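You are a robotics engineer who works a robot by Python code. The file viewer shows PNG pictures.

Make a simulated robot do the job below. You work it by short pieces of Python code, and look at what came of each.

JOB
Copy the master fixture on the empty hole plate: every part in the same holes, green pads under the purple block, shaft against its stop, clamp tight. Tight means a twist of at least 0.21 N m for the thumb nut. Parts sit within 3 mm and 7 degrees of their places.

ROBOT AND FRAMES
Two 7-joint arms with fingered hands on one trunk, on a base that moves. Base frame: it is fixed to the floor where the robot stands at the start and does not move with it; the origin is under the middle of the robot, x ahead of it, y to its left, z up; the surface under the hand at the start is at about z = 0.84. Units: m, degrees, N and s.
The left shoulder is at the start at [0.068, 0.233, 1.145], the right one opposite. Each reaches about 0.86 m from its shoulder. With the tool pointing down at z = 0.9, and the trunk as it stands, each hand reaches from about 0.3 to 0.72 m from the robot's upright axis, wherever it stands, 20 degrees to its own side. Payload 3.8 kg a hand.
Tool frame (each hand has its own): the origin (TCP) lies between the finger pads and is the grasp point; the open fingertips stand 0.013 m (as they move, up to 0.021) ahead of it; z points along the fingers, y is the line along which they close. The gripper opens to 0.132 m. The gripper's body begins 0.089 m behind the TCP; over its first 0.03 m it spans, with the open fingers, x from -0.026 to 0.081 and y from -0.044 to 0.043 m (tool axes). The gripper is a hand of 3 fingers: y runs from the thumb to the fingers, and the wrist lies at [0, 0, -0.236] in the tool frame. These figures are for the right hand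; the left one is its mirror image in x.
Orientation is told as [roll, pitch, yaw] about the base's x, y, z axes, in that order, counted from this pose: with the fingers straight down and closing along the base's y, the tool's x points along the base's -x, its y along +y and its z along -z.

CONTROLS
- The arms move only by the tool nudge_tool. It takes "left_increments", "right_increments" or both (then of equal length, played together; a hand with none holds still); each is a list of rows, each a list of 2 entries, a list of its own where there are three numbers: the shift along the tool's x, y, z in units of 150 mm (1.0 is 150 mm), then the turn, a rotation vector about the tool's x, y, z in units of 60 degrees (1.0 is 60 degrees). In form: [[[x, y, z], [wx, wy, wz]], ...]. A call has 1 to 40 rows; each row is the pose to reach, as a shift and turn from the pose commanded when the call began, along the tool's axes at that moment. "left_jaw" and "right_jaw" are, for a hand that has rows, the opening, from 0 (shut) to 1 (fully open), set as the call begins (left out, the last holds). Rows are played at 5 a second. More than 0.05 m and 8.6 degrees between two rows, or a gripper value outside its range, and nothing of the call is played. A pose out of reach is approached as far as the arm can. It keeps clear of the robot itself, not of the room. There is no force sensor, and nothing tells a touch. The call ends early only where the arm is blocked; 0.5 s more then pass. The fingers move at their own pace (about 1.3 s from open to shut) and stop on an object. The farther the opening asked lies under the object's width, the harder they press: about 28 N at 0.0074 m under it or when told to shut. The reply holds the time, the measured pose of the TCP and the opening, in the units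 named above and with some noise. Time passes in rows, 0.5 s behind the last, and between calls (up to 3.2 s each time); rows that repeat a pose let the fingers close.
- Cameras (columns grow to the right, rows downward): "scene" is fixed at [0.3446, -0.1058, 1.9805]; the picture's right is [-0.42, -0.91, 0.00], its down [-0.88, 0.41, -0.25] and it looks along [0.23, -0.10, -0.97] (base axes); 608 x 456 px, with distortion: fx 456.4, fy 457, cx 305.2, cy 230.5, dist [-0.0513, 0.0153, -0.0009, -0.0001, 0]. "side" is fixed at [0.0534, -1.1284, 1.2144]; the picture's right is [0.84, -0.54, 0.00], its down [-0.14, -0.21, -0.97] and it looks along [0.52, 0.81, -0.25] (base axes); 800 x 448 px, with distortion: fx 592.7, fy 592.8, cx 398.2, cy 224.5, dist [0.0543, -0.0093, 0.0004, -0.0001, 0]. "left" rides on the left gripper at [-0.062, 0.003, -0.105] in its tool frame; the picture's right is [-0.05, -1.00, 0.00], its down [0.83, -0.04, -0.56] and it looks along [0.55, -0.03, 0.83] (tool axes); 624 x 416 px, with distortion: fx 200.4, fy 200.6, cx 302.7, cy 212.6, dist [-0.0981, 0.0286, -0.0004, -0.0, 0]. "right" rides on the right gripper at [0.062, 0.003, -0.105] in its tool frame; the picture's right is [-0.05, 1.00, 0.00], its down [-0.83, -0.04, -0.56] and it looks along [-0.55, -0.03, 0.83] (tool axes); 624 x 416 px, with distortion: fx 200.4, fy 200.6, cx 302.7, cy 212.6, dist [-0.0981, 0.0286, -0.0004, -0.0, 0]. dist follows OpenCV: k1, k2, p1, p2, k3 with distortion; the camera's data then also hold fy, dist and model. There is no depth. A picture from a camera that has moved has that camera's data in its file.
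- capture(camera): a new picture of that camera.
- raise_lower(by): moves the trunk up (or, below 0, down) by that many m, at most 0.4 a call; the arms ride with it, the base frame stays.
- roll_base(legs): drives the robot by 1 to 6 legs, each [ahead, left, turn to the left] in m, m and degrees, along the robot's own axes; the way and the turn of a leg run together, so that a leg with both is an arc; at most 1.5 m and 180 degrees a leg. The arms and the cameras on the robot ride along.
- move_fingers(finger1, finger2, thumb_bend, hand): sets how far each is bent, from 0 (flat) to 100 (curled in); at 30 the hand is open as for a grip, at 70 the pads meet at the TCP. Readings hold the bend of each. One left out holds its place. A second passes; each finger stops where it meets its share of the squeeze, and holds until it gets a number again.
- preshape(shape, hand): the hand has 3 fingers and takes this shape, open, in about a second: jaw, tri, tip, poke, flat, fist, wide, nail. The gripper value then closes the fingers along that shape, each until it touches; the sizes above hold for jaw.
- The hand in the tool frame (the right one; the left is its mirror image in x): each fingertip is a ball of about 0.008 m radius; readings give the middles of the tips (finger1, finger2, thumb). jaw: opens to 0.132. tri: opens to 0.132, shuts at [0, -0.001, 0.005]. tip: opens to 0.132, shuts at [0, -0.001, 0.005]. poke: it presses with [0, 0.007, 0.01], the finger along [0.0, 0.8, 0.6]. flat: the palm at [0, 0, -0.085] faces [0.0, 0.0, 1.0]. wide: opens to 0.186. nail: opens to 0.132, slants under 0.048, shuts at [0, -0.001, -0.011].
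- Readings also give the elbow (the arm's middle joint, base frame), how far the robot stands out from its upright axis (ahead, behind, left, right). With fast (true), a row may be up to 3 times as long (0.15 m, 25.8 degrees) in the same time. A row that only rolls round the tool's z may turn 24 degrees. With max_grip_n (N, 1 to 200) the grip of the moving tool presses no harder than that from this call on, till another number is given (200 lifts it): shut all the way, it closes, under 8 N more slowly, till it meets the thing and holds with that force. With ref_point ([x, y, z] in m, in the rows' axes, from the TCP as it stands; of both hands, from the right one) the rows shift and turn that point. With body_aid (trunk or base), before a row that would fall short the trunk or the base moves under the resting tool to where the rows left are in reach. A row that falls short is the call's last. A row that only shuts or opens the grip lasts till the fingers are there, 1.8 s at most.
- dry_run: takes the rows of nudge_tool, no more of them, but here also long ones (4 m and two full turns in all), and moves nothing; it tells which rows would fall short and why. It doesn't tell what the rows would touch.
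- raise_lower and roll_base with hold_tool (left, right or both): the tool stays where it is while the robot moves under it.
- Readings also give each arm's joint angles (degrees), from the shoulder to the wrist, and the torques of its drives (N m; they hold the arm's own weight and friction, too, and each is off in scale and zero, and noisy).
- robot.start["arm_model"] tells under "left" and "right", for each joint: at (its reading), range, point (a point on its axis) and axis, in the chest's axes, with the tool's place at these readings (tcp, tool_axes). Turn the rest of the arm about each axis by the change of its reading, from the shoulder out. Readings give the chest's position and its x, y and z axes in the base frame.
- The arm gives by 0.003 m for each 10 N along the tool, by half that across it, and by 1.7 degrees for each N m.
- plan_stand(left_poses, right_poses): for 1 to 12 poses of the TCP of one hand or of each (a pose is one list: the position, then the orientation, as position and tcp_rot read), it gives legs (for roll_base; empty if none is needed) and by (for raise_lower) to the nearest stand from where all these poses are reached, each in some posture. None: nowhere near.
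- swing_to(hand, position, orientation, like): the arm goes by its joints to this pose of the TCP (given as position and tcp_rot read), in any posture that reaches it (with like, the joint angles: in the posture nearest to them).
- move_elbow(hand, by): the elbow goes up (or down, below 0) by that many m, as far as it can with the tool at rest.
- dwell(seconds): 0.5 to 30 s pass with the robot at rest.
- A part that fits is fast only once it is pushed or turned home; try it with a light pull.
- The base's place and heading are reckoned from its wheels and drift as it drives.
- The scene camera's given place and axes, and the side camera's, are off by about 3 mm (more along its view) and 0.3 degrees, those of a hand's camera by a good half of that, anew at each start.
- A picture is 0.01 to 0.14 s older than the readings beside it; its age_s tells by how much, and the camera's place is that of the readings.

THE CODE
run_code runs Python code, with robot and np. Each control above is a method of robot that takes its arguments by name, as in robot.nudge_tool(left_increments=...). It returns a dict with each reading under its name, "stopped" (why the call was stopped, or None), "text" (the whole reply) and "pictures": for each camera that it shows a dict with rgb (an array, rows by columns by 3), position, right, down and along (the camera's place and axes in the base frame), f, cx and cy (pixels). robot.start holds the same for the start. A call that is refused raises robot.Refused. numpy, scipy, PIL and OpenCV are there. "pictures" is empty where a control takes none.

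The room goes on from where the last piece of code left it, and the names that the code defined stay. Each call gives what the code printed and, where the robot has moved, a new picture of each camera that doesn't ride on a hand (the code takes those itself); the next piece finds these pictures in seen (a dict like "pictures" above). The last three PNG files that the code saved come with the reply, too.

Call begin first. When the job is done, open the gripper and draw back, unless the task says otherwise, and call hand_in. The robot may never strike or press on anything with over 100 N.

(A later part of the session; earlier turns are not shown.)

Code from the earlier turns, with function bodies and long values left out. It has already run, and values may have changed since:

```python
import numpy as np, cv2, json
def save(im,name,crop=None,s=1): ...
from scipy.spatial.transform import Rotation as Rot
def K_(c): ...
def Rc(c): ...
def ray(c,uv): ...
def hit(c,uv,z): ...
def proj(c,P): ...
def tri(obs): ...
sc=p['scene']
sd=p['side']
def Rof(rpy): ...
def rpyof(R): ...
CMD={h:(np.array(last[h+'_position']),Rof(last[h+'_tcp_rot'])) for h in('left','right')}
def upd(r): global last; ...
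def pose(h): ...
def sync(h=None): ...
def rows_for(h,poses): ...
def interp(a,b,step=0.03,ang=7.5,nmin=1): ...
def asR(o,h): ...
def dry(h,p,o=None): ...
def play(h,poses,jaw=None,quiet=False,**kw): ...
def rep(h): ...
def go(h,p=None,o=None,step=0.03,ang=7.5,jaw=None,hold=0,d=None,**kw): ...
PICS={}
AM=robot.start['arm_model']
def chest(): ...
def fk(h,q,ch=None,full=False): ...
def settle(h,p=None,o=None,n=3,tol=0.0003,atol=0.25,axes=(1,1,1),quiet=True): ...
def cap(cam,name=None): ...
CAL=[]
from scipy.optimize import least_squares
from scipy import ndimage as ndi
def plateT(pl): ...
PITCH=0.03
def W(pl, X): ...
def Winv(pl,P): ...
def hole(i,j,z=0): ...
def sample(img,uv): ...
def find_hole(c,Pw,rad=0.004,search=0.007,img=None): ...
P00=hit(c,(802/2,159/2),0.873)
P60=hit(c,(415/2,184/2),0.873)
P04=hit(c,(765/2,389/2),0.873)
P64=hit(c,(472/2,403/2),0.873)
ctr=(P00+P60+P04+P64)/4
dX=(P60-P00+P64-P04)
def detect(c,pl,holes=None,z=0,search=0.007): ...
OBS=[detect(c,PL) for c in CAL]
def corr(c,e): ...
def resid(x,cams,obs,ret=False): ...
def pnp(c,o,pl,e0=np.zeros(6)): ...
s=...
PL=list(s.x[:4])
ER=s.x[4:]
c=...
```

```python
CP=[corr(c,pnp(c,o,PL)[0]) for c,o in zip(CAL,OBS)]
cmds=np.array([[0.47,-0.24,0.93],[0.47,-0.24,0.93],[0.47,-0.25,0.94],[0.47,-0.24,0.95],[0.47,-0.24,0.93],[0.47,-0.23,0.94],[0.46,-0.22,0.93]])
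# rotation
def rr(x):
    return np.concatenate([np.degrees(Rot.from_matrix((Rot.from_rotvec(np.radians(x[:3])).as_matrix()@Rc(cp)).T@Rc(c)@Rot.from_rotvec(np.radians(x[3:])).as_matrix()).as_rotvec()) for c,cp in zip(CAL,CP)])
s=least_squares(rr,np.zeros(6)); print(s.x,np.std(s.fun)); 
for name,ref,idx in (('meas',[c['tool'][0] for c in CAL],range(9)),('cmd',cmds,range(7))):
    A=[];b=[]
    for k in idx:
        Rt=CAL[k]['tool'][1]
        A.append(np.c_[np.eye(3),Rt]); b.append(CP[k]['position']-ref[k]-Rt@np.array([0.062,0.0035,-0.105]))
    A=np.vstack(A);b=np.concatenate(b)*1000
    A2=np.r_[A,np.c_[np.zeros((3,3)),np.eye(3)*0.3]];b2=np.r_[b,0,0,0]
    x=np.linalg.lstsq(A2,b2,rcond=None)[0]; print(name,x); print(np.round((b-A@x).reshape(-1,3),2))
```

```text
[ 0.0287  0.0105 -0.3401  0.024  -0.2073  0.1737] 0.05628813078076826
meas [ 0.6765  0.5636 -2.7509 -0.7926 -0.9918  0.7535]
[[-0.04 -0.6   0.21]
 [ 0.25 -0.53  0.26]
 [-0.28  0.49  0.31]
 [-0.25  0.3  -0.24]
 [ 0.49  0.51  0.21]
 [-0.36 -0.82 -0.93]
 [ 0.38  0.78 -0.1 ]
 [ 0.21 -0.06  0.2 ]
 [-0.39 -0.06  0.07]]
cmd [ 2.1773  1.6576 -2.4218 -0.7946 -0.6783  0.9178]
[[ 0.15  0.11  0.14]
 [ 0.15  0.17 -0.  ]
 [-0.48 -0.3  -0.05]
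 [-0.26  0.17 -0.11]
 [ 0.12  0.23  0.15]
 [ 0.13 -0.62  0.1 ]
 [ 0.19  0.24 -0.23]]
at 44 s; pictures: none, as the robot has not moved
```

```python
print(tri([(PICS['l0'],(616/2,350/2)),(PICS['r0'],(778/2,30/2))]))
print(tri([(PICS['l0'],(682/2,352/2)),(PICS['r0'],(683/2,36/2))]))
print(hit(sc,(134,351),0.84),hit(sc,(578,303),0.84))
def sp(x,y): return (120+x/4,150+y/4)
for n,uv,z in [('blueL',sp(174,230),.873),('redlow',sp(291,218),.873),('orangeL',sp(407,200),.88),('blueR',sp(523,194),.873),('strap',sp(590,214),.866),('black',sp(639,176),.886),('orangeR',sp(758,165),.88),('redtall',sp(876,138),.91),('purple',sp(984,260),.876),('y1',sp(168,373),.885),('g1',sp(265,368),.868),('postA',sp(341,338),.93),('y2',sp(446,345),.885),('g2',sp(541,340),.868),('peg',sp(657,330),.865),('postB',sp(152,492),.93),('y3',sp(265,491),.885),('postS',sp(358,478),.89),('nut',sp(434,443),.873),('shaft',sp(280,650),.875)]:
    P=hit(sc,uv,z); print(n,P,Winv(PL,P))
save(PICS['cal5'],'a.png',None,2)
```

```text
(array([0.1106, 0.1022, 0.0401]), [array([ 0.06, -0.11]), array([ 0.13, -0.22])])
(array([ 0.1113, -0.1008,  0.0309]), [array([ 0.03, -0.05]), array([ 0.04, -0.1 ])])
[0.5112 0.2776 0.84  ] [ 0.1505 -0.7745  0.84  ]
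blueL [0.8101 0.0772 0.873 ] [-0.4038  0.2201  0.0022]
redlow [0.786  0.0061 0.873 ] [-0.3287  0.22    0.0022]
orangeL [ 0.7632 -0.0661  0.88  ] [-0.2531  0.2216  0.0092]
blueR [ 0.7384 -0.1347  0.873 ] [-0.1801  0.2201  0.0022]
strap [ 0.7104 -0.1686  0.866 ] [-0.139   0.2045 -0.0048]
black [ 0.7139 -0.2057  0.886 ] [-0.105   0.2197  0.0152]
orangeR [ 0.6908 -0.278   0.88  ] [-0.0291  0.221   0.0092]
redtall [ 0.6666 -0.3474  0.91  ] [0.0444 0.2204 0.0392]
purple [ 0.5749 -0.3814  0.876 ] [0.106  0.1444 0.0052]
y1 [0.7198 0.1109 0.885 ] [-0.4067  0.1237  0.0142]
g1 [0.7029 0.0573 0.868 ] [-0.3506  0.1249 -0.0028]
postA [0.681  0.0004 0.93  ] [-0.2896  0.1224  0.0592]
y2 [ 0.6639 -0.0526  0.885 ] [-0.234   0.1232  0.0142]
g2 [ 0.6468 -0.1073  0.868 ] [-0.1767  0.1245 -0.0028]
peg [ 0.6228 -0.1763  0.865 ] [-0.1036  0.124  -0.0058]
postB [0.6415 0.1355 0.93  ] [-0.4049  0.0417  0.0592]
y3 [0.6259 0.0826 0.885 ] [-0.3499  0.0439  0.0142]
postS [0.6084 0.0274 0.89  ] [-0.292   0.045   0.0192]
nut [ 0.6131 -0.0214  0.873 ] [-0.2472  0.0651  0.0022]
shaft [0.5348 0.1112 0.875 ] [-0.3477 -0.0516  0.0042]
at 44 s; pictures: a.png
```

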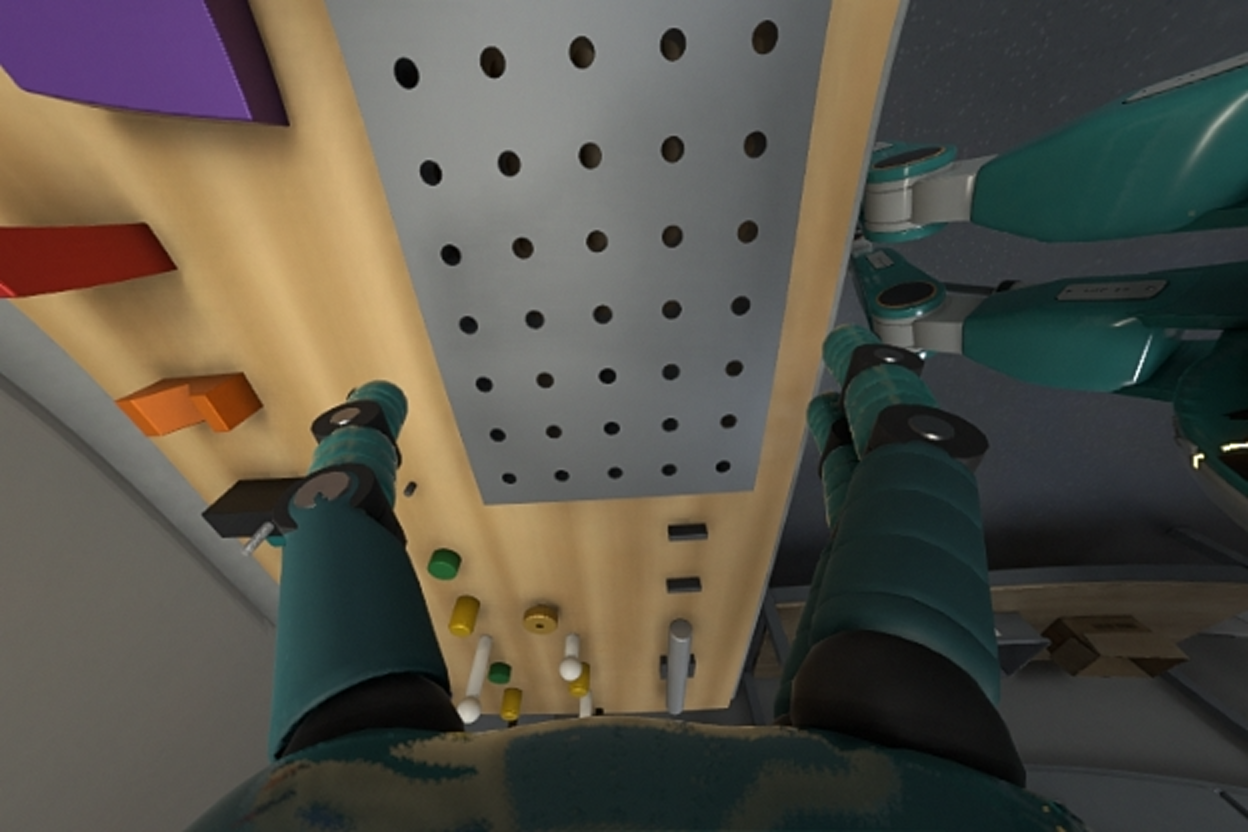

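```python
LIM=np.array(AM['right']['range'])
def ik(h,P,R,q0,ch=None,it=80,null=True):
    q=np.array(q0,float); mid=LIM.mean(1); half=(LIM[:,1]-LIM[:,0])/2
    for k in range(it):
        p_,R_,J,_=fk(h,q,ch,True)
        e=np.r_[P-p_,0.3*cv2.Rodrigues(R@R_.T)[0].ravel()]; J=J.copy(); J[3:]*=0.3
        Jp=J.T@np.linalg.inv(J@J.T+1e-4*np.eye(6))
        dq=np.degrees(Jp@e)
        if null and k<it-10:
            g=np.exp(-(q-LIM[:,0])/12)-np.exp(-(LIM[:,1]-q)/12); g[6]=0; g=g/(np.abs(g).max()+1e-6)*3
            dq+=(np.eye(7)-Jp@J)@g
        dq*=min(1,15/np.abs(dq).max())
        q=q+dq; q[:6]=np.clip(q[:6],LIM[:6,0],LIM[:6,1])
    q[6]=(q[6]+180)%360-180
    p_,R_,J,pts=fk(h,q,ch,True)
    return q,np.linalg.norm(P-p_),np.min(np.minimum(q-LIM[:,0],LIM[:,1]-q)[:6]),pts[3]
cp0,cR0=chest()
def chest_at(X,Y,hd):
    b=W(PL,[X,Y,0]); Rz=Rot.from_euler('z',hd+0.3,degrees=True).as_matrix()
    return (Rz@cp0+np.array([b[0],b[1],0]),Rz@cR0)
T=[(-0.405,0.22),(-0.405,0.04),(-0.35,-0.05),(-0.1,0.22),(0.045,0.22),(0.106,0.144),(-0.09,-0.06),(0.09,-0.03),(0.09,0.06)]
for seed in ([0,125,35,90,125,-80,-40],[110,60,-85,87,-68,94,-36]):
  for st in [(-0.33,-0.45,10),(-0.38,-0.45,0),(-0.40,-0.43,-10),(-0.36,-0.47,15),(-0.42,-0.44,0)]:
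    ch=chest_at(*st); out=[]
    sd_=list(seed)
    if seed[0]>100: sd_=[126,60,85,87,68,-94,36]
    for t in T:
        q,e,m,el=ik('right',W(PL,[t[0],t[1],0.03]),Rof([0,0,-19]),sd_,ch,it=50)
        out.append('%3.0f%s'%(m,'*' if e>0.002 else ' '))
    print(st,' '.join(out),np.round(q))
```

```text
(-0.33, -0.45, 10)   0*   0*   0   15   24   29    0   19   23  [-38.  77.  56. 104.  89. -92. -66.]
(-0.38, -0.45, 0)   0*   0*   0*   2    1   25    8   23   30  [-26.  92.  40.  92.  95. -85. -74.]
(-0.4, -0.43, -10)   0*   0*   0*   0*   0*  10   11   29   30  [-24. 117.  19.  87. 117. -66. -82.]
(-0.36, -0.47, 15)   0*   2   11   23   34   26    3   18   21  [-41.  71.  61.  97.  88. -94. -75.]
(-0.42, -0.44, 0)   0*   0*   3    6    0*  34    9   22   28  [-29.  89.  43.  88.  94. -87. -81.]
(-0.33, -0.45, 10)   4    7    2    0    0*   0    0*  10    0* [ -8. 147.  99.   2.  74. -53. 124.]
(-0.38, -0.45, 0)   5    0*   2*   0*   0*   0*   0*   0*   0* [  70.  145.   89.    2.   -3.  -67. -108.]
(-0.4, -0.43, -10)   9    3*   0*   0    1    0*   0*   0*   0* [ 122.  102.   46.    2.  -10.  -96. -110.]
(-0.36, -0.47, 15)   2    7    0*   0*   0*   0*   3    0*   0* [ 53. 147.  83.   2.  33.  20. 178.]
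(-0.42, -0.44, 0)   4    0*   0*   0*   0*   0*   0*   0*   0* [  48.  131.   86.    2.   16.  -78. -117.]
at 44 s; pictures: none, as the robot has not moved
```

```python
rng=np.random.default_rng(0)
ch=chest_at(-0.36,-0.45,5)
for t in [(-0.405,0.22),(-0.1,0.22),(0,0),(-0.09,-0.06)]:
    sols=[]
    for k in range(25):
        q0=rng.uniform(LIM[:,0],LIM[:,1])
        q,e,m,el=ik('right',W(PL,[t[0],t[1],0.03]),Rof([0,0,-19]),q0,ch,it=70)
        if e<0.002 and m>0.5 and not any(np.abs(q-s[0]).max()<15 for s in sols): sols.append((q,m,el))
    print(t)
    for q,m,el in sols: print('  ',np.round(q),round(m),el)
```

```text
(-0.405, 0.22)
   [121.  -4. 117.  61. -97. -85. -97.] 19 [0.5312 0.1825 1.1619]
   [  85.   40.  -34.   61. -119.  107.  142.] 8 [ 0.5545 -0.0579  1.0633]
   [ 97.  50. -65.  61. -94.  92. 147.] 23 [ 0.5569 -0.0801  1.127 ]
   [108.  52. -89.  62. -77.  81. 146.] 34 [ 0.5568 -0.0755  1.1757]
   [112.  52. -97.  61. 109. -78. -35.] 37 [ 0.5565 -0.0702  1.1906]
   [115.  -6. 104.  61.  93.  91.  83.] 17 [0.5306 0.184  1.1334]
   [  87.   42.  -39.   61.   65. -105.  -37.] 10 [ 0.5552 -0.0635  1.0727]
   [107.  -7.  88.  62. 106.  99.  84.] 16 [0.5308 0.1775 1.0987]
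   [102.  51. -77.  61.  94. -87. -33.] 28 [ 0.5571 -0.0799  1.1514]
code17:13: RuntimeWarning: divide by zero encountered in scalar divide
  dq*=min(1,15/np.abs(dq).max())
(-0.1, 0.22)
   [115.  20. 114.  78.  83.  83.  42.] 32 [0.5715 0.0513 1.169 ]
   [-51. 138.  40.  67. -48.  65. 110.] 9 [ 0.4341 -0.1954  1.2452]
   [ 58.  79. -25.  77. -99.  99. 123.] 16 [ 0.4195 -0.2526  1.0946]
   [ 105.   16.  100.   79.  -84.  -95. -138.] 20 [0.5713 0.0521 1.1153]
   [ 96.  91. -88.  79. 105. -77. -58.] 38 [ 0.4216 -0.2471  1.1953]
   [-45. 143.  25.  68. -37.  61. 105.] 4 [ 0.4433 -0.1748  1.2624]
   [ 95.  91. -86.  79. -76.  78. 122.] 37 [ 0.4211 -0.2479  1.1929]
(0, 0)
   [118.  22. 112. 125. -93. -80. 174.] 19 [0.5701 0.0432 1.1879]
   [ 100.  133. -100.  125.  -81.   69.  125.] 14 [ 0.1948 -0.2815  1.2389]
   [110.  19. 108. 125.  90.  88.  -6.] 19 [0.5728 0.0468 1.1455]
   [-36.  81.  54. 121.  91. -90. -51.] 23 [ 0.1827 -0.3098  1.1373]
   [ 95. 133. -97. 125. 101. -67. -56.] 14 [ 0.198  -0.2789  1.2481]
   [ 31. 140. -55. 124. 127. -40. -71.] 7 [ 0.2673 -0.2117  1.3538]
   [164.  54. 134. 123.  34.  25.  30.] 6 [ 0.4273 -0.0921  1.3962]
   [ 61. 134. -73. 125. -69.  54. 120.] 13 [ 0.225  -0.2538  1.3046]
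   [ 120.  135. -114.  125.  -86.   78.  126.] 12 [ 0.1843 -0.2893  1.1977]
   [-37.  81.  54. 121. -89.  90. 129.] 23 [ 0.1826 -0.3098  1.1378]
(-0.09, -0.06)
   [-31.  84.  50. 140.  91. -89. -28.] 4 [ 0.2062 -0.3113  1.139 ]
   [ 28. 145. -43. 143. -64.  35. 136.] 1 [ 0.2712 -0.188   1.3742]
   [-33.  85.  51. 140. -88.  88. 152.] 4 [ 0.206  -0.3111  1.1451]
   [ 41. 138. -50. 143. 108. -44. -38.] 1 [ 0.2494 -0.2229  1.3442]
at 44 s; pictures: none, as the robot has not moved
```

```python
import warnings; warnings.filterwarnings('ignore')
SEED=[100,90,-88,80,105,-77,-58]
for st in [(-0.36,-0.45,5),(-0.38,-0.47,5),(-0.40,-0.47,0),(-0.40,-0.46,-5),(-0.36,-0.47,0),(-0.42,-0.45,-10),(-0.38,-0.49,10),(-0.42,-0.48,5),(-0.44,-0.47,-5)]:
    ch=chest_at(*st); out=[]
    for t in T:
        q,e,m,el=ik('right',W(PL,[t[0],t[1],0.03]),Rof([0,0,-19]),SEED,ch,it=50)
        out.append('%3.0f%s(%3.0f)'%(m,'*' if e>0.002 else ' ',q[3]))
    print(st,' '.join(out),np.round(q))
# workbench to the left
for uv in [(240/2,225/2),(160/2,250/2),(215/2,480/2)]:
    print(hit(PICS['l0'],uv,0.0),hit(PICS['l0'],uv,0.3))
print(hit(sd,(178,142),0.9),hit(sd,(163,385),0.0))
```

```text
(-0.36, -0.45, 5)  36 ( 61)  34 (110)  11 (133)  38 ( 79)  38 ( 64)  34 ( 79)   0*(144)   5 (118)  20 (101) [ 84. 127. -94. 101. 111. -65. -78.]
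(-0.38, -0.47, 5)  35 ( 57)  36 (108)  12 (132)  37 ( 71)  36 ( 52)  38 ( 69)   5 (139)   8 (112)  23 ( 94) [ 83. 124. -93.  94. 114. -65. -83.]
(-0.4, -0.47, 0)  34 ( 50)  39 (105)  14 (130)  36 ( 63)  33 ( 41)  38 ( 62)   9 (135)  15 (107)  30 ( 89) [ 82. 117. -88.  89. 113. -68. -84.]
(-0.4, -0.46, -5)  33 ( 43)  41 (102)  17 (127)  35 ( 61)  32 ( 39)  37 ( 61)   9 (135)  21 (108)  36 ( 89) [ 83. 111. -83.  89. 109. -71. -81.]
(-0.36, -0.47, 0)  32 ( 40)  41 (100)  19 (125)  36 ( 66)  34 ( 50)  39 ( 70)   6 (138)  16 (114)  31 ( 95) [ 84. 116. -87.  95. 110. -69. -76.]
(-0.42, -0.45, -10)  32 ( 40)  41 (101)  18 (126)  35 ( 56)  25 ( 27)  35 ( 55)  12 (132)  27 (104)  41 ( 85) [ 84. 105. -81.  85. 107. -74. -83.]
(-0.38, -0.49, 10)  35 ( 57)  35 (109)  11 (133)  37 ( 68)  36 ( 47)  35 ( 65)   7 (137)   5 (108)  20 ( 91) [ 82. 127. -98.  91. 117. -64. -87.]
(-0.42, -0.48, 5)  35 ( 59)  33 (111)  10 (134)  36 ( 64)  32 ( 35)  40 ( 56)  10 (134)  10 (103)  25 ( 84) [ 82. 122. -95.  84. 118. -66. -91.]
(-0.44, -0.47, -5)  33 ( 45)  39 (105)  15 (129)  34 ( 53)  17*( 19)  34 ( 46)  15 (129)  22 ( 99)  38 ( 79) [ 80. 109. -83.  79. 112. -72. -90.]
[0.4264 1.1764 0.    ] [0.4681 0.9162 0.3   ]
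[0.3509 1.4458 0.    ] [0.4119 1.1167 0.3   ]
[-0.556   1.7465  0.    ] [-0.2628  1.3403  0.3   ]
[0.6716 1.6225 0.9   ] [0.4303 1.1717 0.    ]
at 44 s; pictures: none, as the robot has not moved
```

```python
go('right',[0.45,-0.25,1.08],[0,0,-10])
q,e,m,el=ik('right',np.array([0.48,-0.22,1.08]),Rof([0,0,-14]),SEED); print(q,e,m,el)
r=upd(robot.swing_to(hand='right',position=[0.48,-0.22,1.08],orientation=[0,0,-14],like=[float(x) for x in q])); print(r['stopped'])
CMD['right']=(np.array([0.48,-0.22,1.08]),Rof([0,0,-14])); rep('right')
go('left',[0.42,0.30,1.08],[0,0,10])
print(W(PL,[-0.40,-0.46,0]))
```

```text
right t 45.8 pos [ 0.4492 -0.25    1.0807] rot [0.1, 0.0, -9.8] err mm [-0.8  0.   0.7] open 0.1317 q [-43.3, 138.6, 83.6, 96.4, 117.9, -93.6, -33.3]
[134.441   74.1691 -94.7034  99.5539 117.0533 -91.4622 -24.7762] 2.2887833992611187e-16 23.537844177853643 [ 0.2734 -0.4351  1.2953]
None
right t 52.6 pos [ 0.4817 -0.2193  1.0799] rot [-0.1, 0.2, -13.9] err mm [ 1.7  0.7 -0.1] open 0.1317 q [134.0, 73.8, -95.2, 99.0, 117.2, -91.2, -25.5]
left t 54.5 pos [0.4192 0.3016 1.0802] rot [-0.1, -0.2, 9.9] err mm [-0.8  1.6  0.2] open 0.1317 q [123.7, 91.7, -81.5, 112.1, -65.6, 97.6, -31.6]
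[0.1647 0.2917 0.8708]
at 54 s; pictures: scene, side
```

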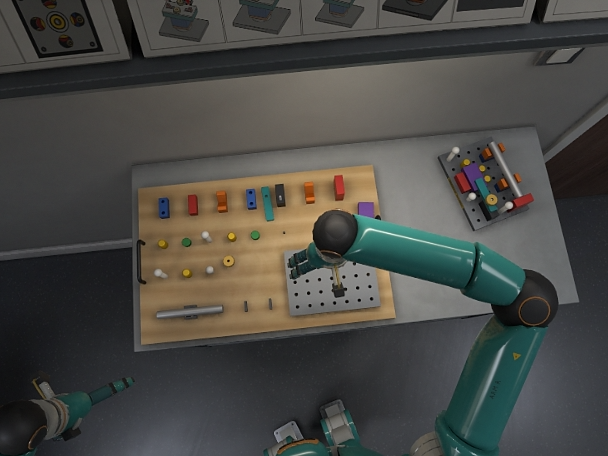

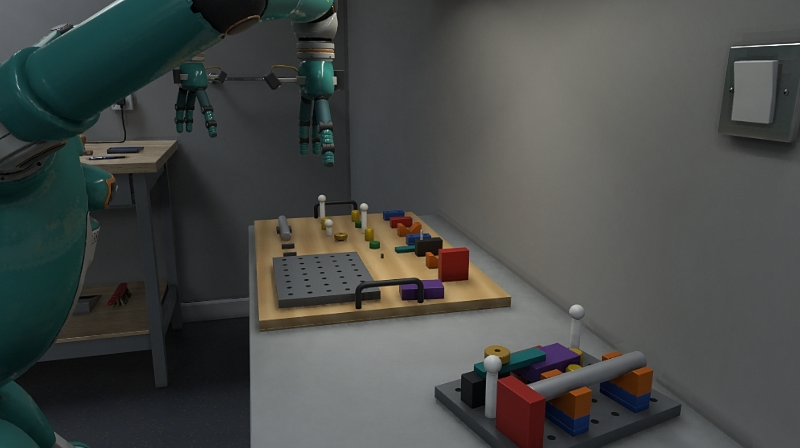

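```python
print(Winv(PL,hit(sc,(132,166),0.84)),Winv(PL,hit(sc,(535,126),0.84)),Winv(PL,hit(sc,(134,351),0.84)))
for uv in [(300,66),(300,55),(300,45),(560,57)]:
    d=ray(sc,uv)[0]; o=Winv(PL,sc['position']); dd=Winv(PL,sc['position']+d)-o
    print(uv,[o+dd*(Y-o[1])/dd[1] for Y in (0.32,0.28)])
r=upd(robot.roll_base(legs=[[0.1645,0.292,0],[0,0,-5]])); print(r['text'])
sync()
```

```text
[-0.4956  0.3582 -0.0308] [ 0.6182  0.3596 -0.0308] [-0.4977 -0.1273 -0.0308]
(300, 66) [array([-0.0388,  0.32  ,  0.4013]), array([-0.0423,  0.28  ,  0.4601])]
(300, 55) [array([-0.0384,  0.32  ,  0.433 ]), array([-0.042 ,  0.28  ,  0.4891])]
(300, 45) [array([-0.0381,  0.32  ,  0.4598]), array([-0.0417,  0.28  ,  0.5137])]
(560, 57) [array([0.4641, 0.32  , 0.3589]), array([0.4189, 0.28  , 0.4212])]
time_s: 58.3
left_position: [0.6134, 0.5575, 1.0798]
left_tcp_rot: [0.1, -0.1, 4.4]
left_opening: 0.1317
left_shape: jaw
left_bend: [30.0, 30.0, 30.0]
left_fingertips: [[-0.0116, 0.0743, 0.0037], [0.0119, 0.0739, 0.0049], [0.0004, -0.0752, 0.0037]]
left_joint angles: [123.8, 91.5, -81.5, 111.9, -65.6, 97.7, -31.6]
left_joint torques: [10.85, 0.44, 5.27, -2.05, 0.07, -0.07, 0.07]
left_elbow: [0.4191, 0.7815, 1.2647]
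right_position: [0.6236, 0.0339, 1.0801]
right_tcp_rot: [0.0, 0.2, -19.3]
right_opening: 0.1317
right_shape: jaw
right_bend: [30.0, 30.0, 30.0]
right_fingertips: [[0.0122, 0.074, 0.0049], [-0.012, 0.0737, 0.0055], [0.0003, -0.0749, 0.004]]
right_joint angles: [134.3, 73.8, -96.0, 99.2, 117.4, -90.6, -25.7]
right_joint torques: [13.19, 0.23, 5.92, -3.16, 0.12, -0.04, 0.01]
right_elbow: [0.3981, -0.1593, 1.3013]
trunk travel left (down, up): [-0.429, 0.052]
robot x, y, heading: [0.168, 0.3002, -5.6]
stands out: [0.532, 0.28, 0.577, 0.509]
chest position: [0.1883, 0.2957, 1.1341]
chest axes: [[0.9396, -0.0892, -0.3303], [0.0944, 0.9955, -0.0003], [0.3289, -0.0309, 0.9439]]
at 58 s; pictures: scene, side
```

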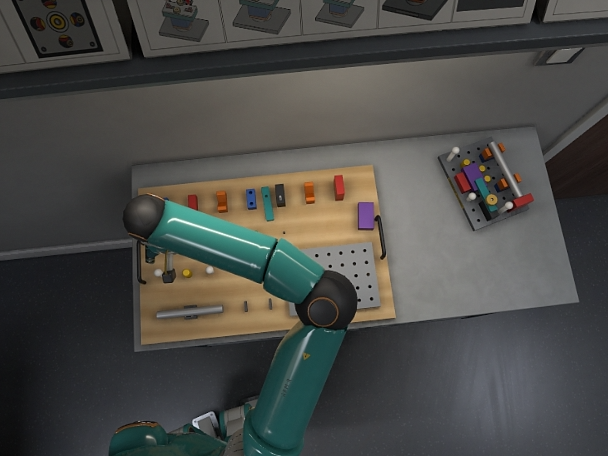

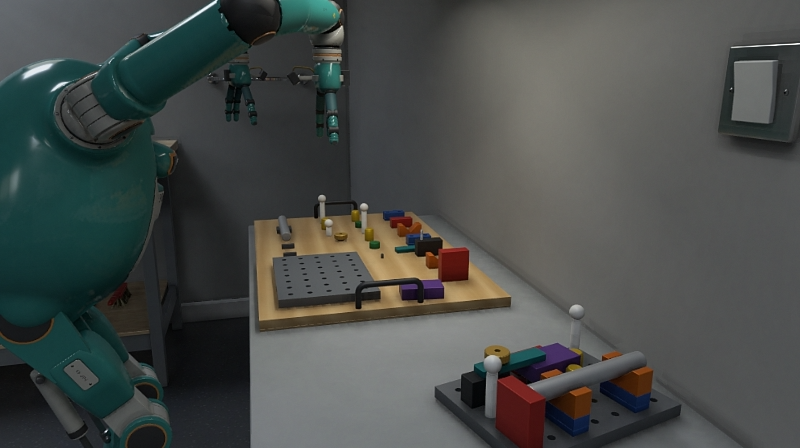

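```python
H='right'
# calibrated camera in tool frame
Rtc_nom=np.mean([c['tool'][1].T@Rc(c) for c in CAL],0); u_,_,v_=np.linalg.svd(Rtc_nom); Rtc_nom=u_@v_
ttc_nom=np.mean([c['tool'][1].T@(c['position']-c['tool'][0]) for c in CAL],0); print(ttc_nom)
ER=np.r_[Rtc_nom.T@(np.array([0.062-0.0008,0.0035-0.0008,-0.105+0.0008])-ttc_nom)*1000,0.024,-0.207,0.174]
Rtc=Rtc_nom@Rot.from_rotvec(np.radians(ER[3:])).as_matrix(); ttc=ttc_nom+Rtc_nom@ER[:3]*1e-3
def Rp(yaw=0,pitch=0,roll=0): return Rof([roll,pitch,PL[3]+90+yaw])
def gp(X,yaw=None,pitch=0,roll=0,**kw):
    return go(H,W(PL,X),None if yaw is None else Rp(yaw,pitch,roll),**kw)
def shot(name=None,wait=0.5):
    if wait: upd(robot.dwell(seconds=wait))
    c=cap(H); c=corr(c,ER); c['cmd']=(CMD[H][0].copy(),CMD[H][1].copy())
    if name: PICS[name]=c
    return c
gp([-0.02,0.0,0.12],0)
gp([0.0,0.0,0.07],0,hold=1)
c=shot('q0'); o=detect(c,PL,search=0.012); print(len(o))
def fitplate(cs,os_,pl):
    def f(x): return np.concatenate([(proj(c,W(x,np.array([hole(i,j) for i,j,_,_ in o])))-np.array([a[2] for a in o])).ravel() for c,o in zip(cs,os_)])
    s=least_squares(f,pl,x_scale=[.001,.001,.001,.3]); return list(s.x),np.sqrt(np.mean(s.fun**2))
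print(PL,fitplate([c],[o],PL))
save(c,'a.png',None,2)
```

```text
[ 0.0614  0.0035 -0.1055]
right t 60.9 pos [ 0.4801 -0.2163  0.9884] rot [0.4, 0.1, -18.6] err mm [ 1.5 -0.5 -2.4] open 0.1317 q [123.9, 118.2, -101.8, 112.5, 104.3, -89.0, -59.0]
right t 61.7 pos [ 0.4718 -0.236   0.9397] rot [0.3, 0.2, -18.7] err mm [-0.3 -1.3 -1.1] open 0.1317 q [118.2, 118.9, -106.3, 112.2, 101.7, -80.0, -62.4]
35
[np.float64(0.4721426825025985), np.float64(-0.23469448121491196), np.float64(0.8708194567388959), np.float64(-108.70579324861676)] ([np.float64(0.47008434341110034), np.float64(-0.23240998525421), np.float64(0.8737225455911376), np.float64(-109.3702676290582)], np.float64(0.0689929350789874))
at 62 s; pictures: scene, side, a.png
```

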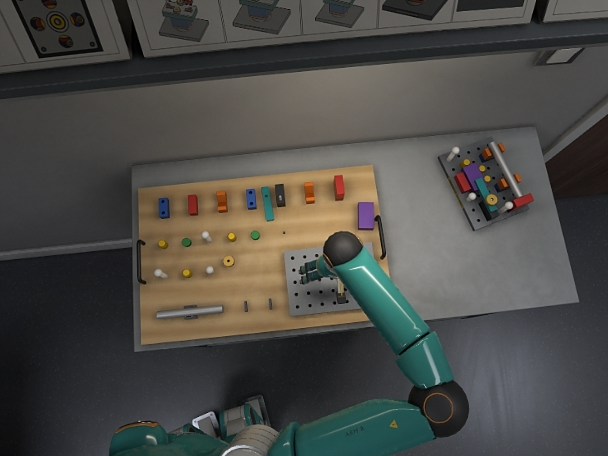

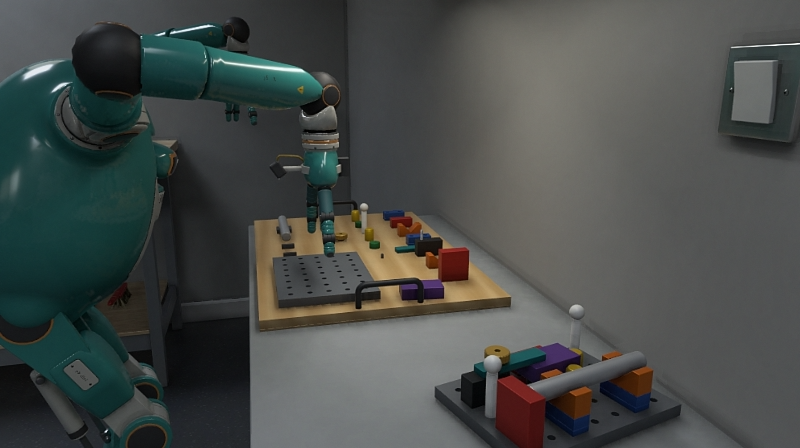

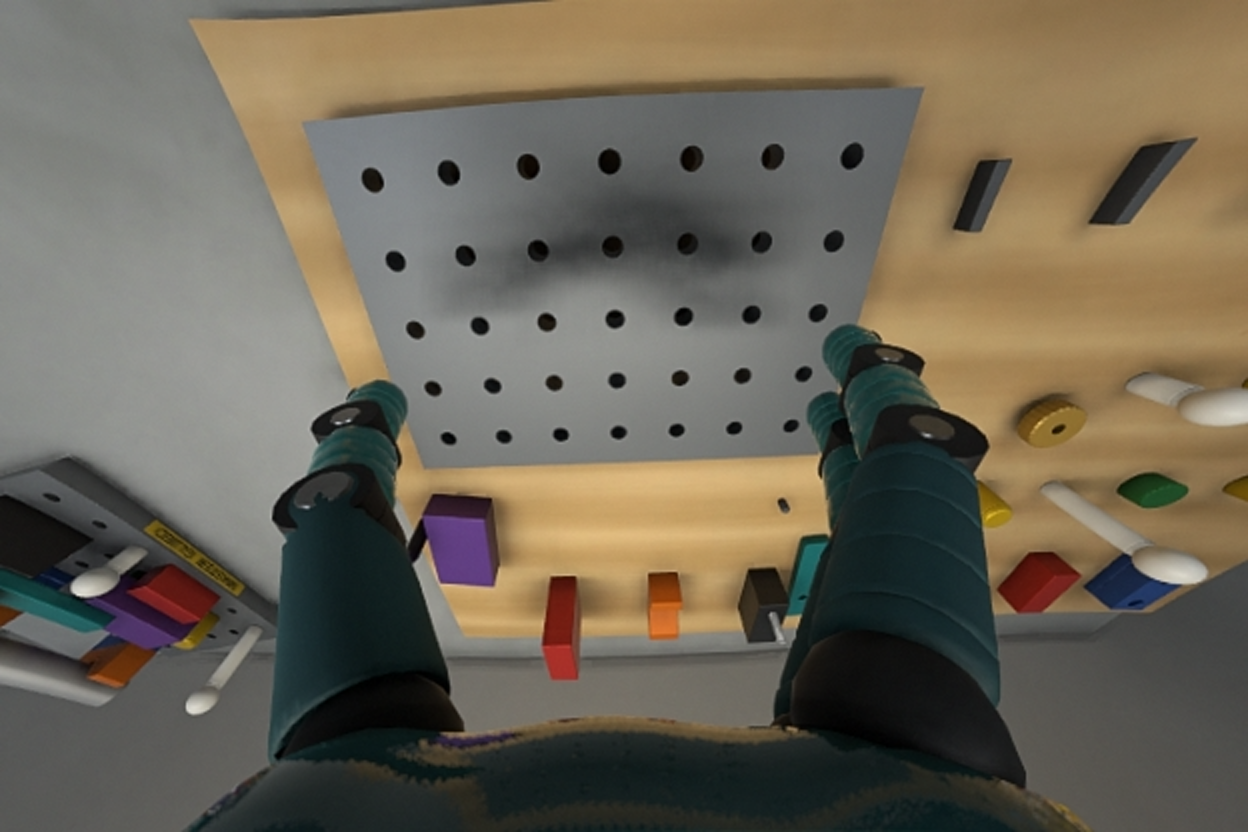

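```python
for c in CAL: print(c['tool'][1].T@(c['position']-c['tool'][0]))
PL=fitplate([PICS['q0']],[o],PL)[0]
CAL2=[]
for i,(X,yaw,pit,rol) in enumerate([([0,0,0.05],0,0,0),([0,0,0.05],-45,0,0),([0,0,0.05],-90,0,0),([0,0,0.05],45,0,0),([0,0,0.05],90,0,0),([0,0,0.06],30,20,0),([0,0,0.06],0,0,20),([0,0,0.06],0,0,-20),([0,0.02,0.06],0,-20,0),([0,0,0.05],0,0,0)]):
    gp(X,yaw,pit,rol,hold=1)
    CAL2.append(shot('c2_%d'%i))
OBS2=[detect(c,PL) for c in CAL2]; print([len(o) for o in OBS2])
```

```text
[ 0.0602  0.0037 -0.1057]
[ 0.0617  0.0043 -0.1059]
[ 0.0626  0.0037 -0.1058]
[ 0.0626  0.0029 -0.1047]
[ 0.0605  0.003  -0.1053]
[ 0.0617  0.0033 -0.1054]
[ 0.0599  0.0028 -0.1056]
[ 0.0608  0.0038 -0.1058]
[ 0.0627  0.0037 -0.1051]
right t 62.8 pos [ 0.4702 -0.235   0.9227] rot [0.2, 0.2, -19.1] err mm [ 0.1 -2.6 -1. ] open 0.1317 q [116.4, 118.6, -107.7, 113.2, 100.6, -76.7, -61.3]
right t 64.8 pos [ 0.4706 -0.2323  0.9224] rot [0.1, 0.2, -64.7] err mm [ 0.5  0.1 -1.3] open 0.1317 q [112.4, 118.5, -104.0, 113.5, 101.2, -76.1, -15.8]
right t 66.9 pos [ 0.4707 -0.2324  0.9227] rot [0.2, 0.2, -109.4] err mm [ 0.6  0.  -1. ] open 0.1317 q [108.6, 118.4, -100.5, 113.6, 101.8, -75.4, 29.0]
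right t 71.4 pos [ 0.4707 -0.2327  0.9227] rot [0.4, 0.1, 25.9] err mm [ 0.6 -0.3 -1. ] open 0.1317 q [111.2, 118.6, -102.2, 113.4, 101.7, -76.5, -106.3]
right t 73.5 pos [ 0.4697 -0.2341  0.9235] rot [0.4, 0.0, 71.0] err mm [-0.4 -1.7 -0.2] open 0.1317 q [108.9, 118.5, -100.1, 113.5, 101.8, -76.2, -151.4]
right t 76.2 pos [ 0.4699 -0.2331  0.9334] rot [0.1, 20.0, 10.6] err mm [-0.2 -0.7 -0.3] open 0.1317 q [104.9, 103.8, -96.3, 101.8, 104.2, -94.9, -88.4]
right t 78.2 pos [ 0.4695 -0.2333  0.9338] rot [19.9, 0.1, -19.2] err mm [-0.6 -0.9  0.1] open 0.1317 q [101.0, 121.3, -99.2, 102.5, 125.9, -69.9, -83.7]
right t 80.2 pos [ 0.4715 -0.2324  0.9345] rot [-20.2, -0.2, -19.4] err mm [1.4 0.  0.8] open 0.1317 q [97.2, 110.2, -86.5, 120.9, 86.3, -88.8, -43.0]
right t 81.8 pos [ 0.4902 -0.2382  0.9333] rot [0.1, -19.9, -19.4] err mm [ 1.2  0.8 -0.4] open 0.1317 q [99.9, 127.8, -94.8, 125.3, 88.9, -55.7, -54.2]
right t 83.2 pos [ 0.4705 -0.2323  0.9233] rot [0.0, 0.1, -19.3] err mm [ 0.4  0.1 -0.4] open 0.1317 q [98.7, 118.1, -91.7, 113.6, 103.2, -74.2, -61.3]
[33, 33, 35, 33, 35, 32, 33, 30, 30, 33]
at 84 s; pictures: scene, side
```

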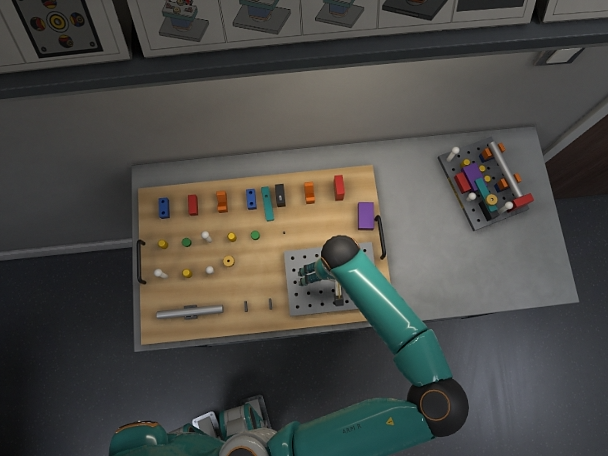

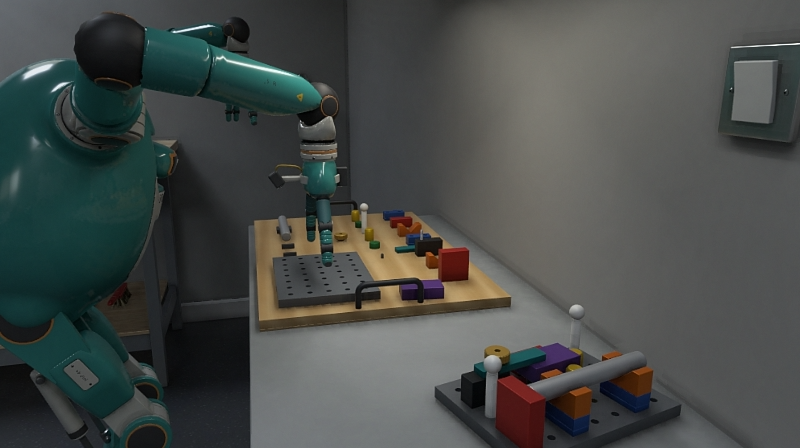

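```python
CP2=[corr(c,pnp(c,o,PL)[0]) for c,o in zip(CAL2,OBS2)]
def handeye(refs,cps):
    def f(x):
        out=[]
        Rg=Rot.from_rotvec(np.radians(x[3:6])).as_matrix(); Re=Rot.from_rotvec(np.radians(x[9:12])).as_matrix(); o=np.array(PL[:3])
        for (P,R),cp in zip(refs,cps):
            pc=o+Rg@(cp['position']-o)+x[:3]*1e-3; Rcam=Rg@Rc(cp)
            Rt=Rcam@(Rtc@Re).T; Pt=pc-Rt@(x[6:9]*1e-3)
            out.append(np.r_[(Pt-P)*1000,3*np.degrees(Rot.from_matrix(Rt@R.T).as_rotvec())])
        return np.concatenate(out)
    s=least_squares(f,np.r_[np.zeros(6),62,3,-105,0,0,0]); return s
for nm,refs in (('cmd',[c['cmd'] for c in CAL2]),('meas',[c['tool'] for c in CAL2])):
    s=handeye(refs,CP2); print(nm,s.x); print(np.round(s.fun.reshape(-1,6)/[1,1,1,3,3,3],2)); 
    if nm=='cmd': s_cmd=s
    else: s_meas=s
for c,o in zip(CAL2,OBS2): print(np.round(pnp(c,o,PL)[0],2))
```

```text
cmd [  -0.5128    1.6839    0.5919   -0.0083   -0.0482    0.05     61.2003    2.8075 -104.5189    0.0139    0.1305   -0.0497]
[[-0.52 -0.65 -0.82  0.09  0.05  0.14]
 [ 0.04  0.37 -0.06  0.08  0.   -0.07]
 [ 0.06  0.2   0.22  0.13 -0.06  0.06]
 [ 0.2   0.02  0.5   0.11  0.12 -0.02]
 [-0.4  -0.03 -0.38  0.01  0.16  0.15]
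 [ 0.13  0.42 -0.08  0.06 -0.11 -0.05]
 [-0.21 -0.09  0.44 -0.11 -0.05  0.07]
 [ 0.45 -0.39  0.33 -0.23 -0.16 -0.01]
 [-0.05 -0.23 -0.06 -0.02  0.06 -0.19]
 [ 0.29  0.38 -0.08 -0.13 -0.02 -0.08]]
meas [   0.0567    0.8861    0.1989    0.0148   -0.0251    0.2563   60.8898    2.6196 -104.6301   -0.0254    0.1039   -0.1956]
[[-0.3   1.4  -0.45 -0.13 -0.02 -0.03]
 [ 0.2  -0.1   0.71  0.05 -0.01  0.06]
 [ 0.42 -0.26  0.8  -0.    0.02 -0.11]
 [-0.27 -0.32  0.78 -0.01  0.22  0.01]
 [ 0.51  0.58 -0.6   0.03 -0.02  0.08]
 [ 0.57  0.48 -0.16 -0.04 -0.08  0.02]
 [ 0.42  0.49  0.01 -0.06  0.03  0.02]
 [-0.36 -1.   -0.78  0.02 -0.12  0.01]
 [-1.27 -1.17 -0.31  0.02  0.01 -0.05]
 [ 0.1  -0.07 -0.    0.09 -0.03  0.05]]
[-1.32 -0.75 -1.38 -0.12  0.05 -0.01]
[ 0.09  0.67 -0.25 -0.06  0.04 -0.  ]
[-0.16  1.74 -0.52  0.05 -0.05 -0.06]
[ 0.34 -0.84 -0.61 -0.11  0.12 -0.02]
[ 0.45 -1.43 -0.61 -0.   -0.01  0.05]
[-0.36 -1.45 -0.92 -0.   -0.08  0.05]
[-0.87 -0.09 -0.84 -0.07  0.    0.02]
[-0.74 -0.55 -0.77 -0.07 -0.04 -0.1 ]
[-1.44 -0.63 -1.28 -0.09 -0.07  0.  ]
[-0.21  0.11 -0.44 -0.08 -0.03 -0.05]
at 84 s; pictures: none, as the robot has not moved
```

```python
x=s_cmd.x
PL=[PL[0]+x[0]*1e-3,PL[1]+x[1]*1e-3,PL[2]+x[2]*1e-3,PL[3]+x[5]]
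ttc=x[6:9]*1e-3; Rtc=Rtc@Rot.from_rotvec(np.radians(x[9:12])).as_matrix()
def setcam(c,P,R):
    c=dict(c); c['position']=P+R@ttc; c['right'],c['down'],c['along']=(R@Rtc).T; return c
def shot(name=None,wait=0.5):
    if wait: upd(robot.dwell(seconds=wait))
    c=cap(H); c['rawpos']=np.array(c['position']); c=setcam(c,*CMD[H]); c['cmd']=(CMD[H][0].copy(),CMD[H][1].copy())
    if name: PICS[name]=c
    return c
gp([0,0.05,0.11],0)
for i,X in enumerate([[0.06,0.19,0.10],[-0.12,0.19,0.10],[-0.25,0.19,0.11],[-0.36,0.19,0.11],[-0.33,0.07,0.11],[-0.22,0.08,0.11],[-0.30,-0.02,0.11]]):
    gp(X,0,hold=1); shot('s%d'%i)
save(PICS['s0'],'a.png',(100,0,520,300),3);save(PICS['s1'],'b.png',(100,0,520,300),3);save(PICS['s4'],'c.png',(100,0,520,300),3)
```

```text
right t 84.7 pos [ 0.5187 -0.2475  0.9844] rot [0.0, 0.0, -19.4] err mm [ 1.9 -0.2  0.1] open 0.1317 q [102.5, 111.5, -84.3, 101.0, 106.4, -86.1, -64.3]
right t 86.5 pos [ 0.6302 -0.3509  0.9742] rot [0.0, 0.0, -19.3] err mm [ 1.2 -0.7 -0.1] open 0.1317 q [102.4, 85.0, -88.8, 48.6, 107.0, -89.4, -90.6]
right t 88.9 pos [ 0.691  -0.1806  0.9739] rot [-0.1, 0.0, -19.4] err mm [ 2.4 -0.3 -0.4] open 0.1317 q [109.7, 78.9, -90.0, 71.2, 105.9, -86.9, -61.3]
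right t 90.9 pos [ 0.732  -0.0575  0.9842] rot [-0.1, 0.0, -19.4] err mm [ 0.4  0.2 -0.1] open 0.1317 q [113.1, 65.6, -88.1, 70.9, 105.5, -88.4, -47.3]
right t 92.8 pos [0.7686 0.0466 0.9849] rot [-0.1, 0.0, -19.4] err mm [0.6 0.5 0.6] open 0.1317 q [115.1, 50.2, -87.2, 61.5, 105.4, -89.1, -40.8]
right t 94.9 pos [0.6461 0.0581 0.9844] rot [0.0, -0.1, -19.4] err mm [1.3 0.6 0.1] open 0.1317 q [119.2, 68.8, -88.6, 101.3, 107.0, -84.3, -19.8]
right t 96.8 pos [ 0.6172 -0.0487  0.9859] rot [0.0, 0.0, -19.3] err mm [-0.7  0.9  1.6] open 0.1317 q [115.2, 84.3, -88.6, 104.5, 106.1, -85.2, -32.5]
right t 98.9 pos [0.5521 0.0594 0.9848] rot [0.0, 0.0, -19.4] err mm [2.1 0.4 0.5] open 0.1317 q [117.4, 78.4, -86.4, 123.1, 106.4, -82.3, -8.0]
at 99 s; pictures: scene, side, a.png, b.png, c.png
```

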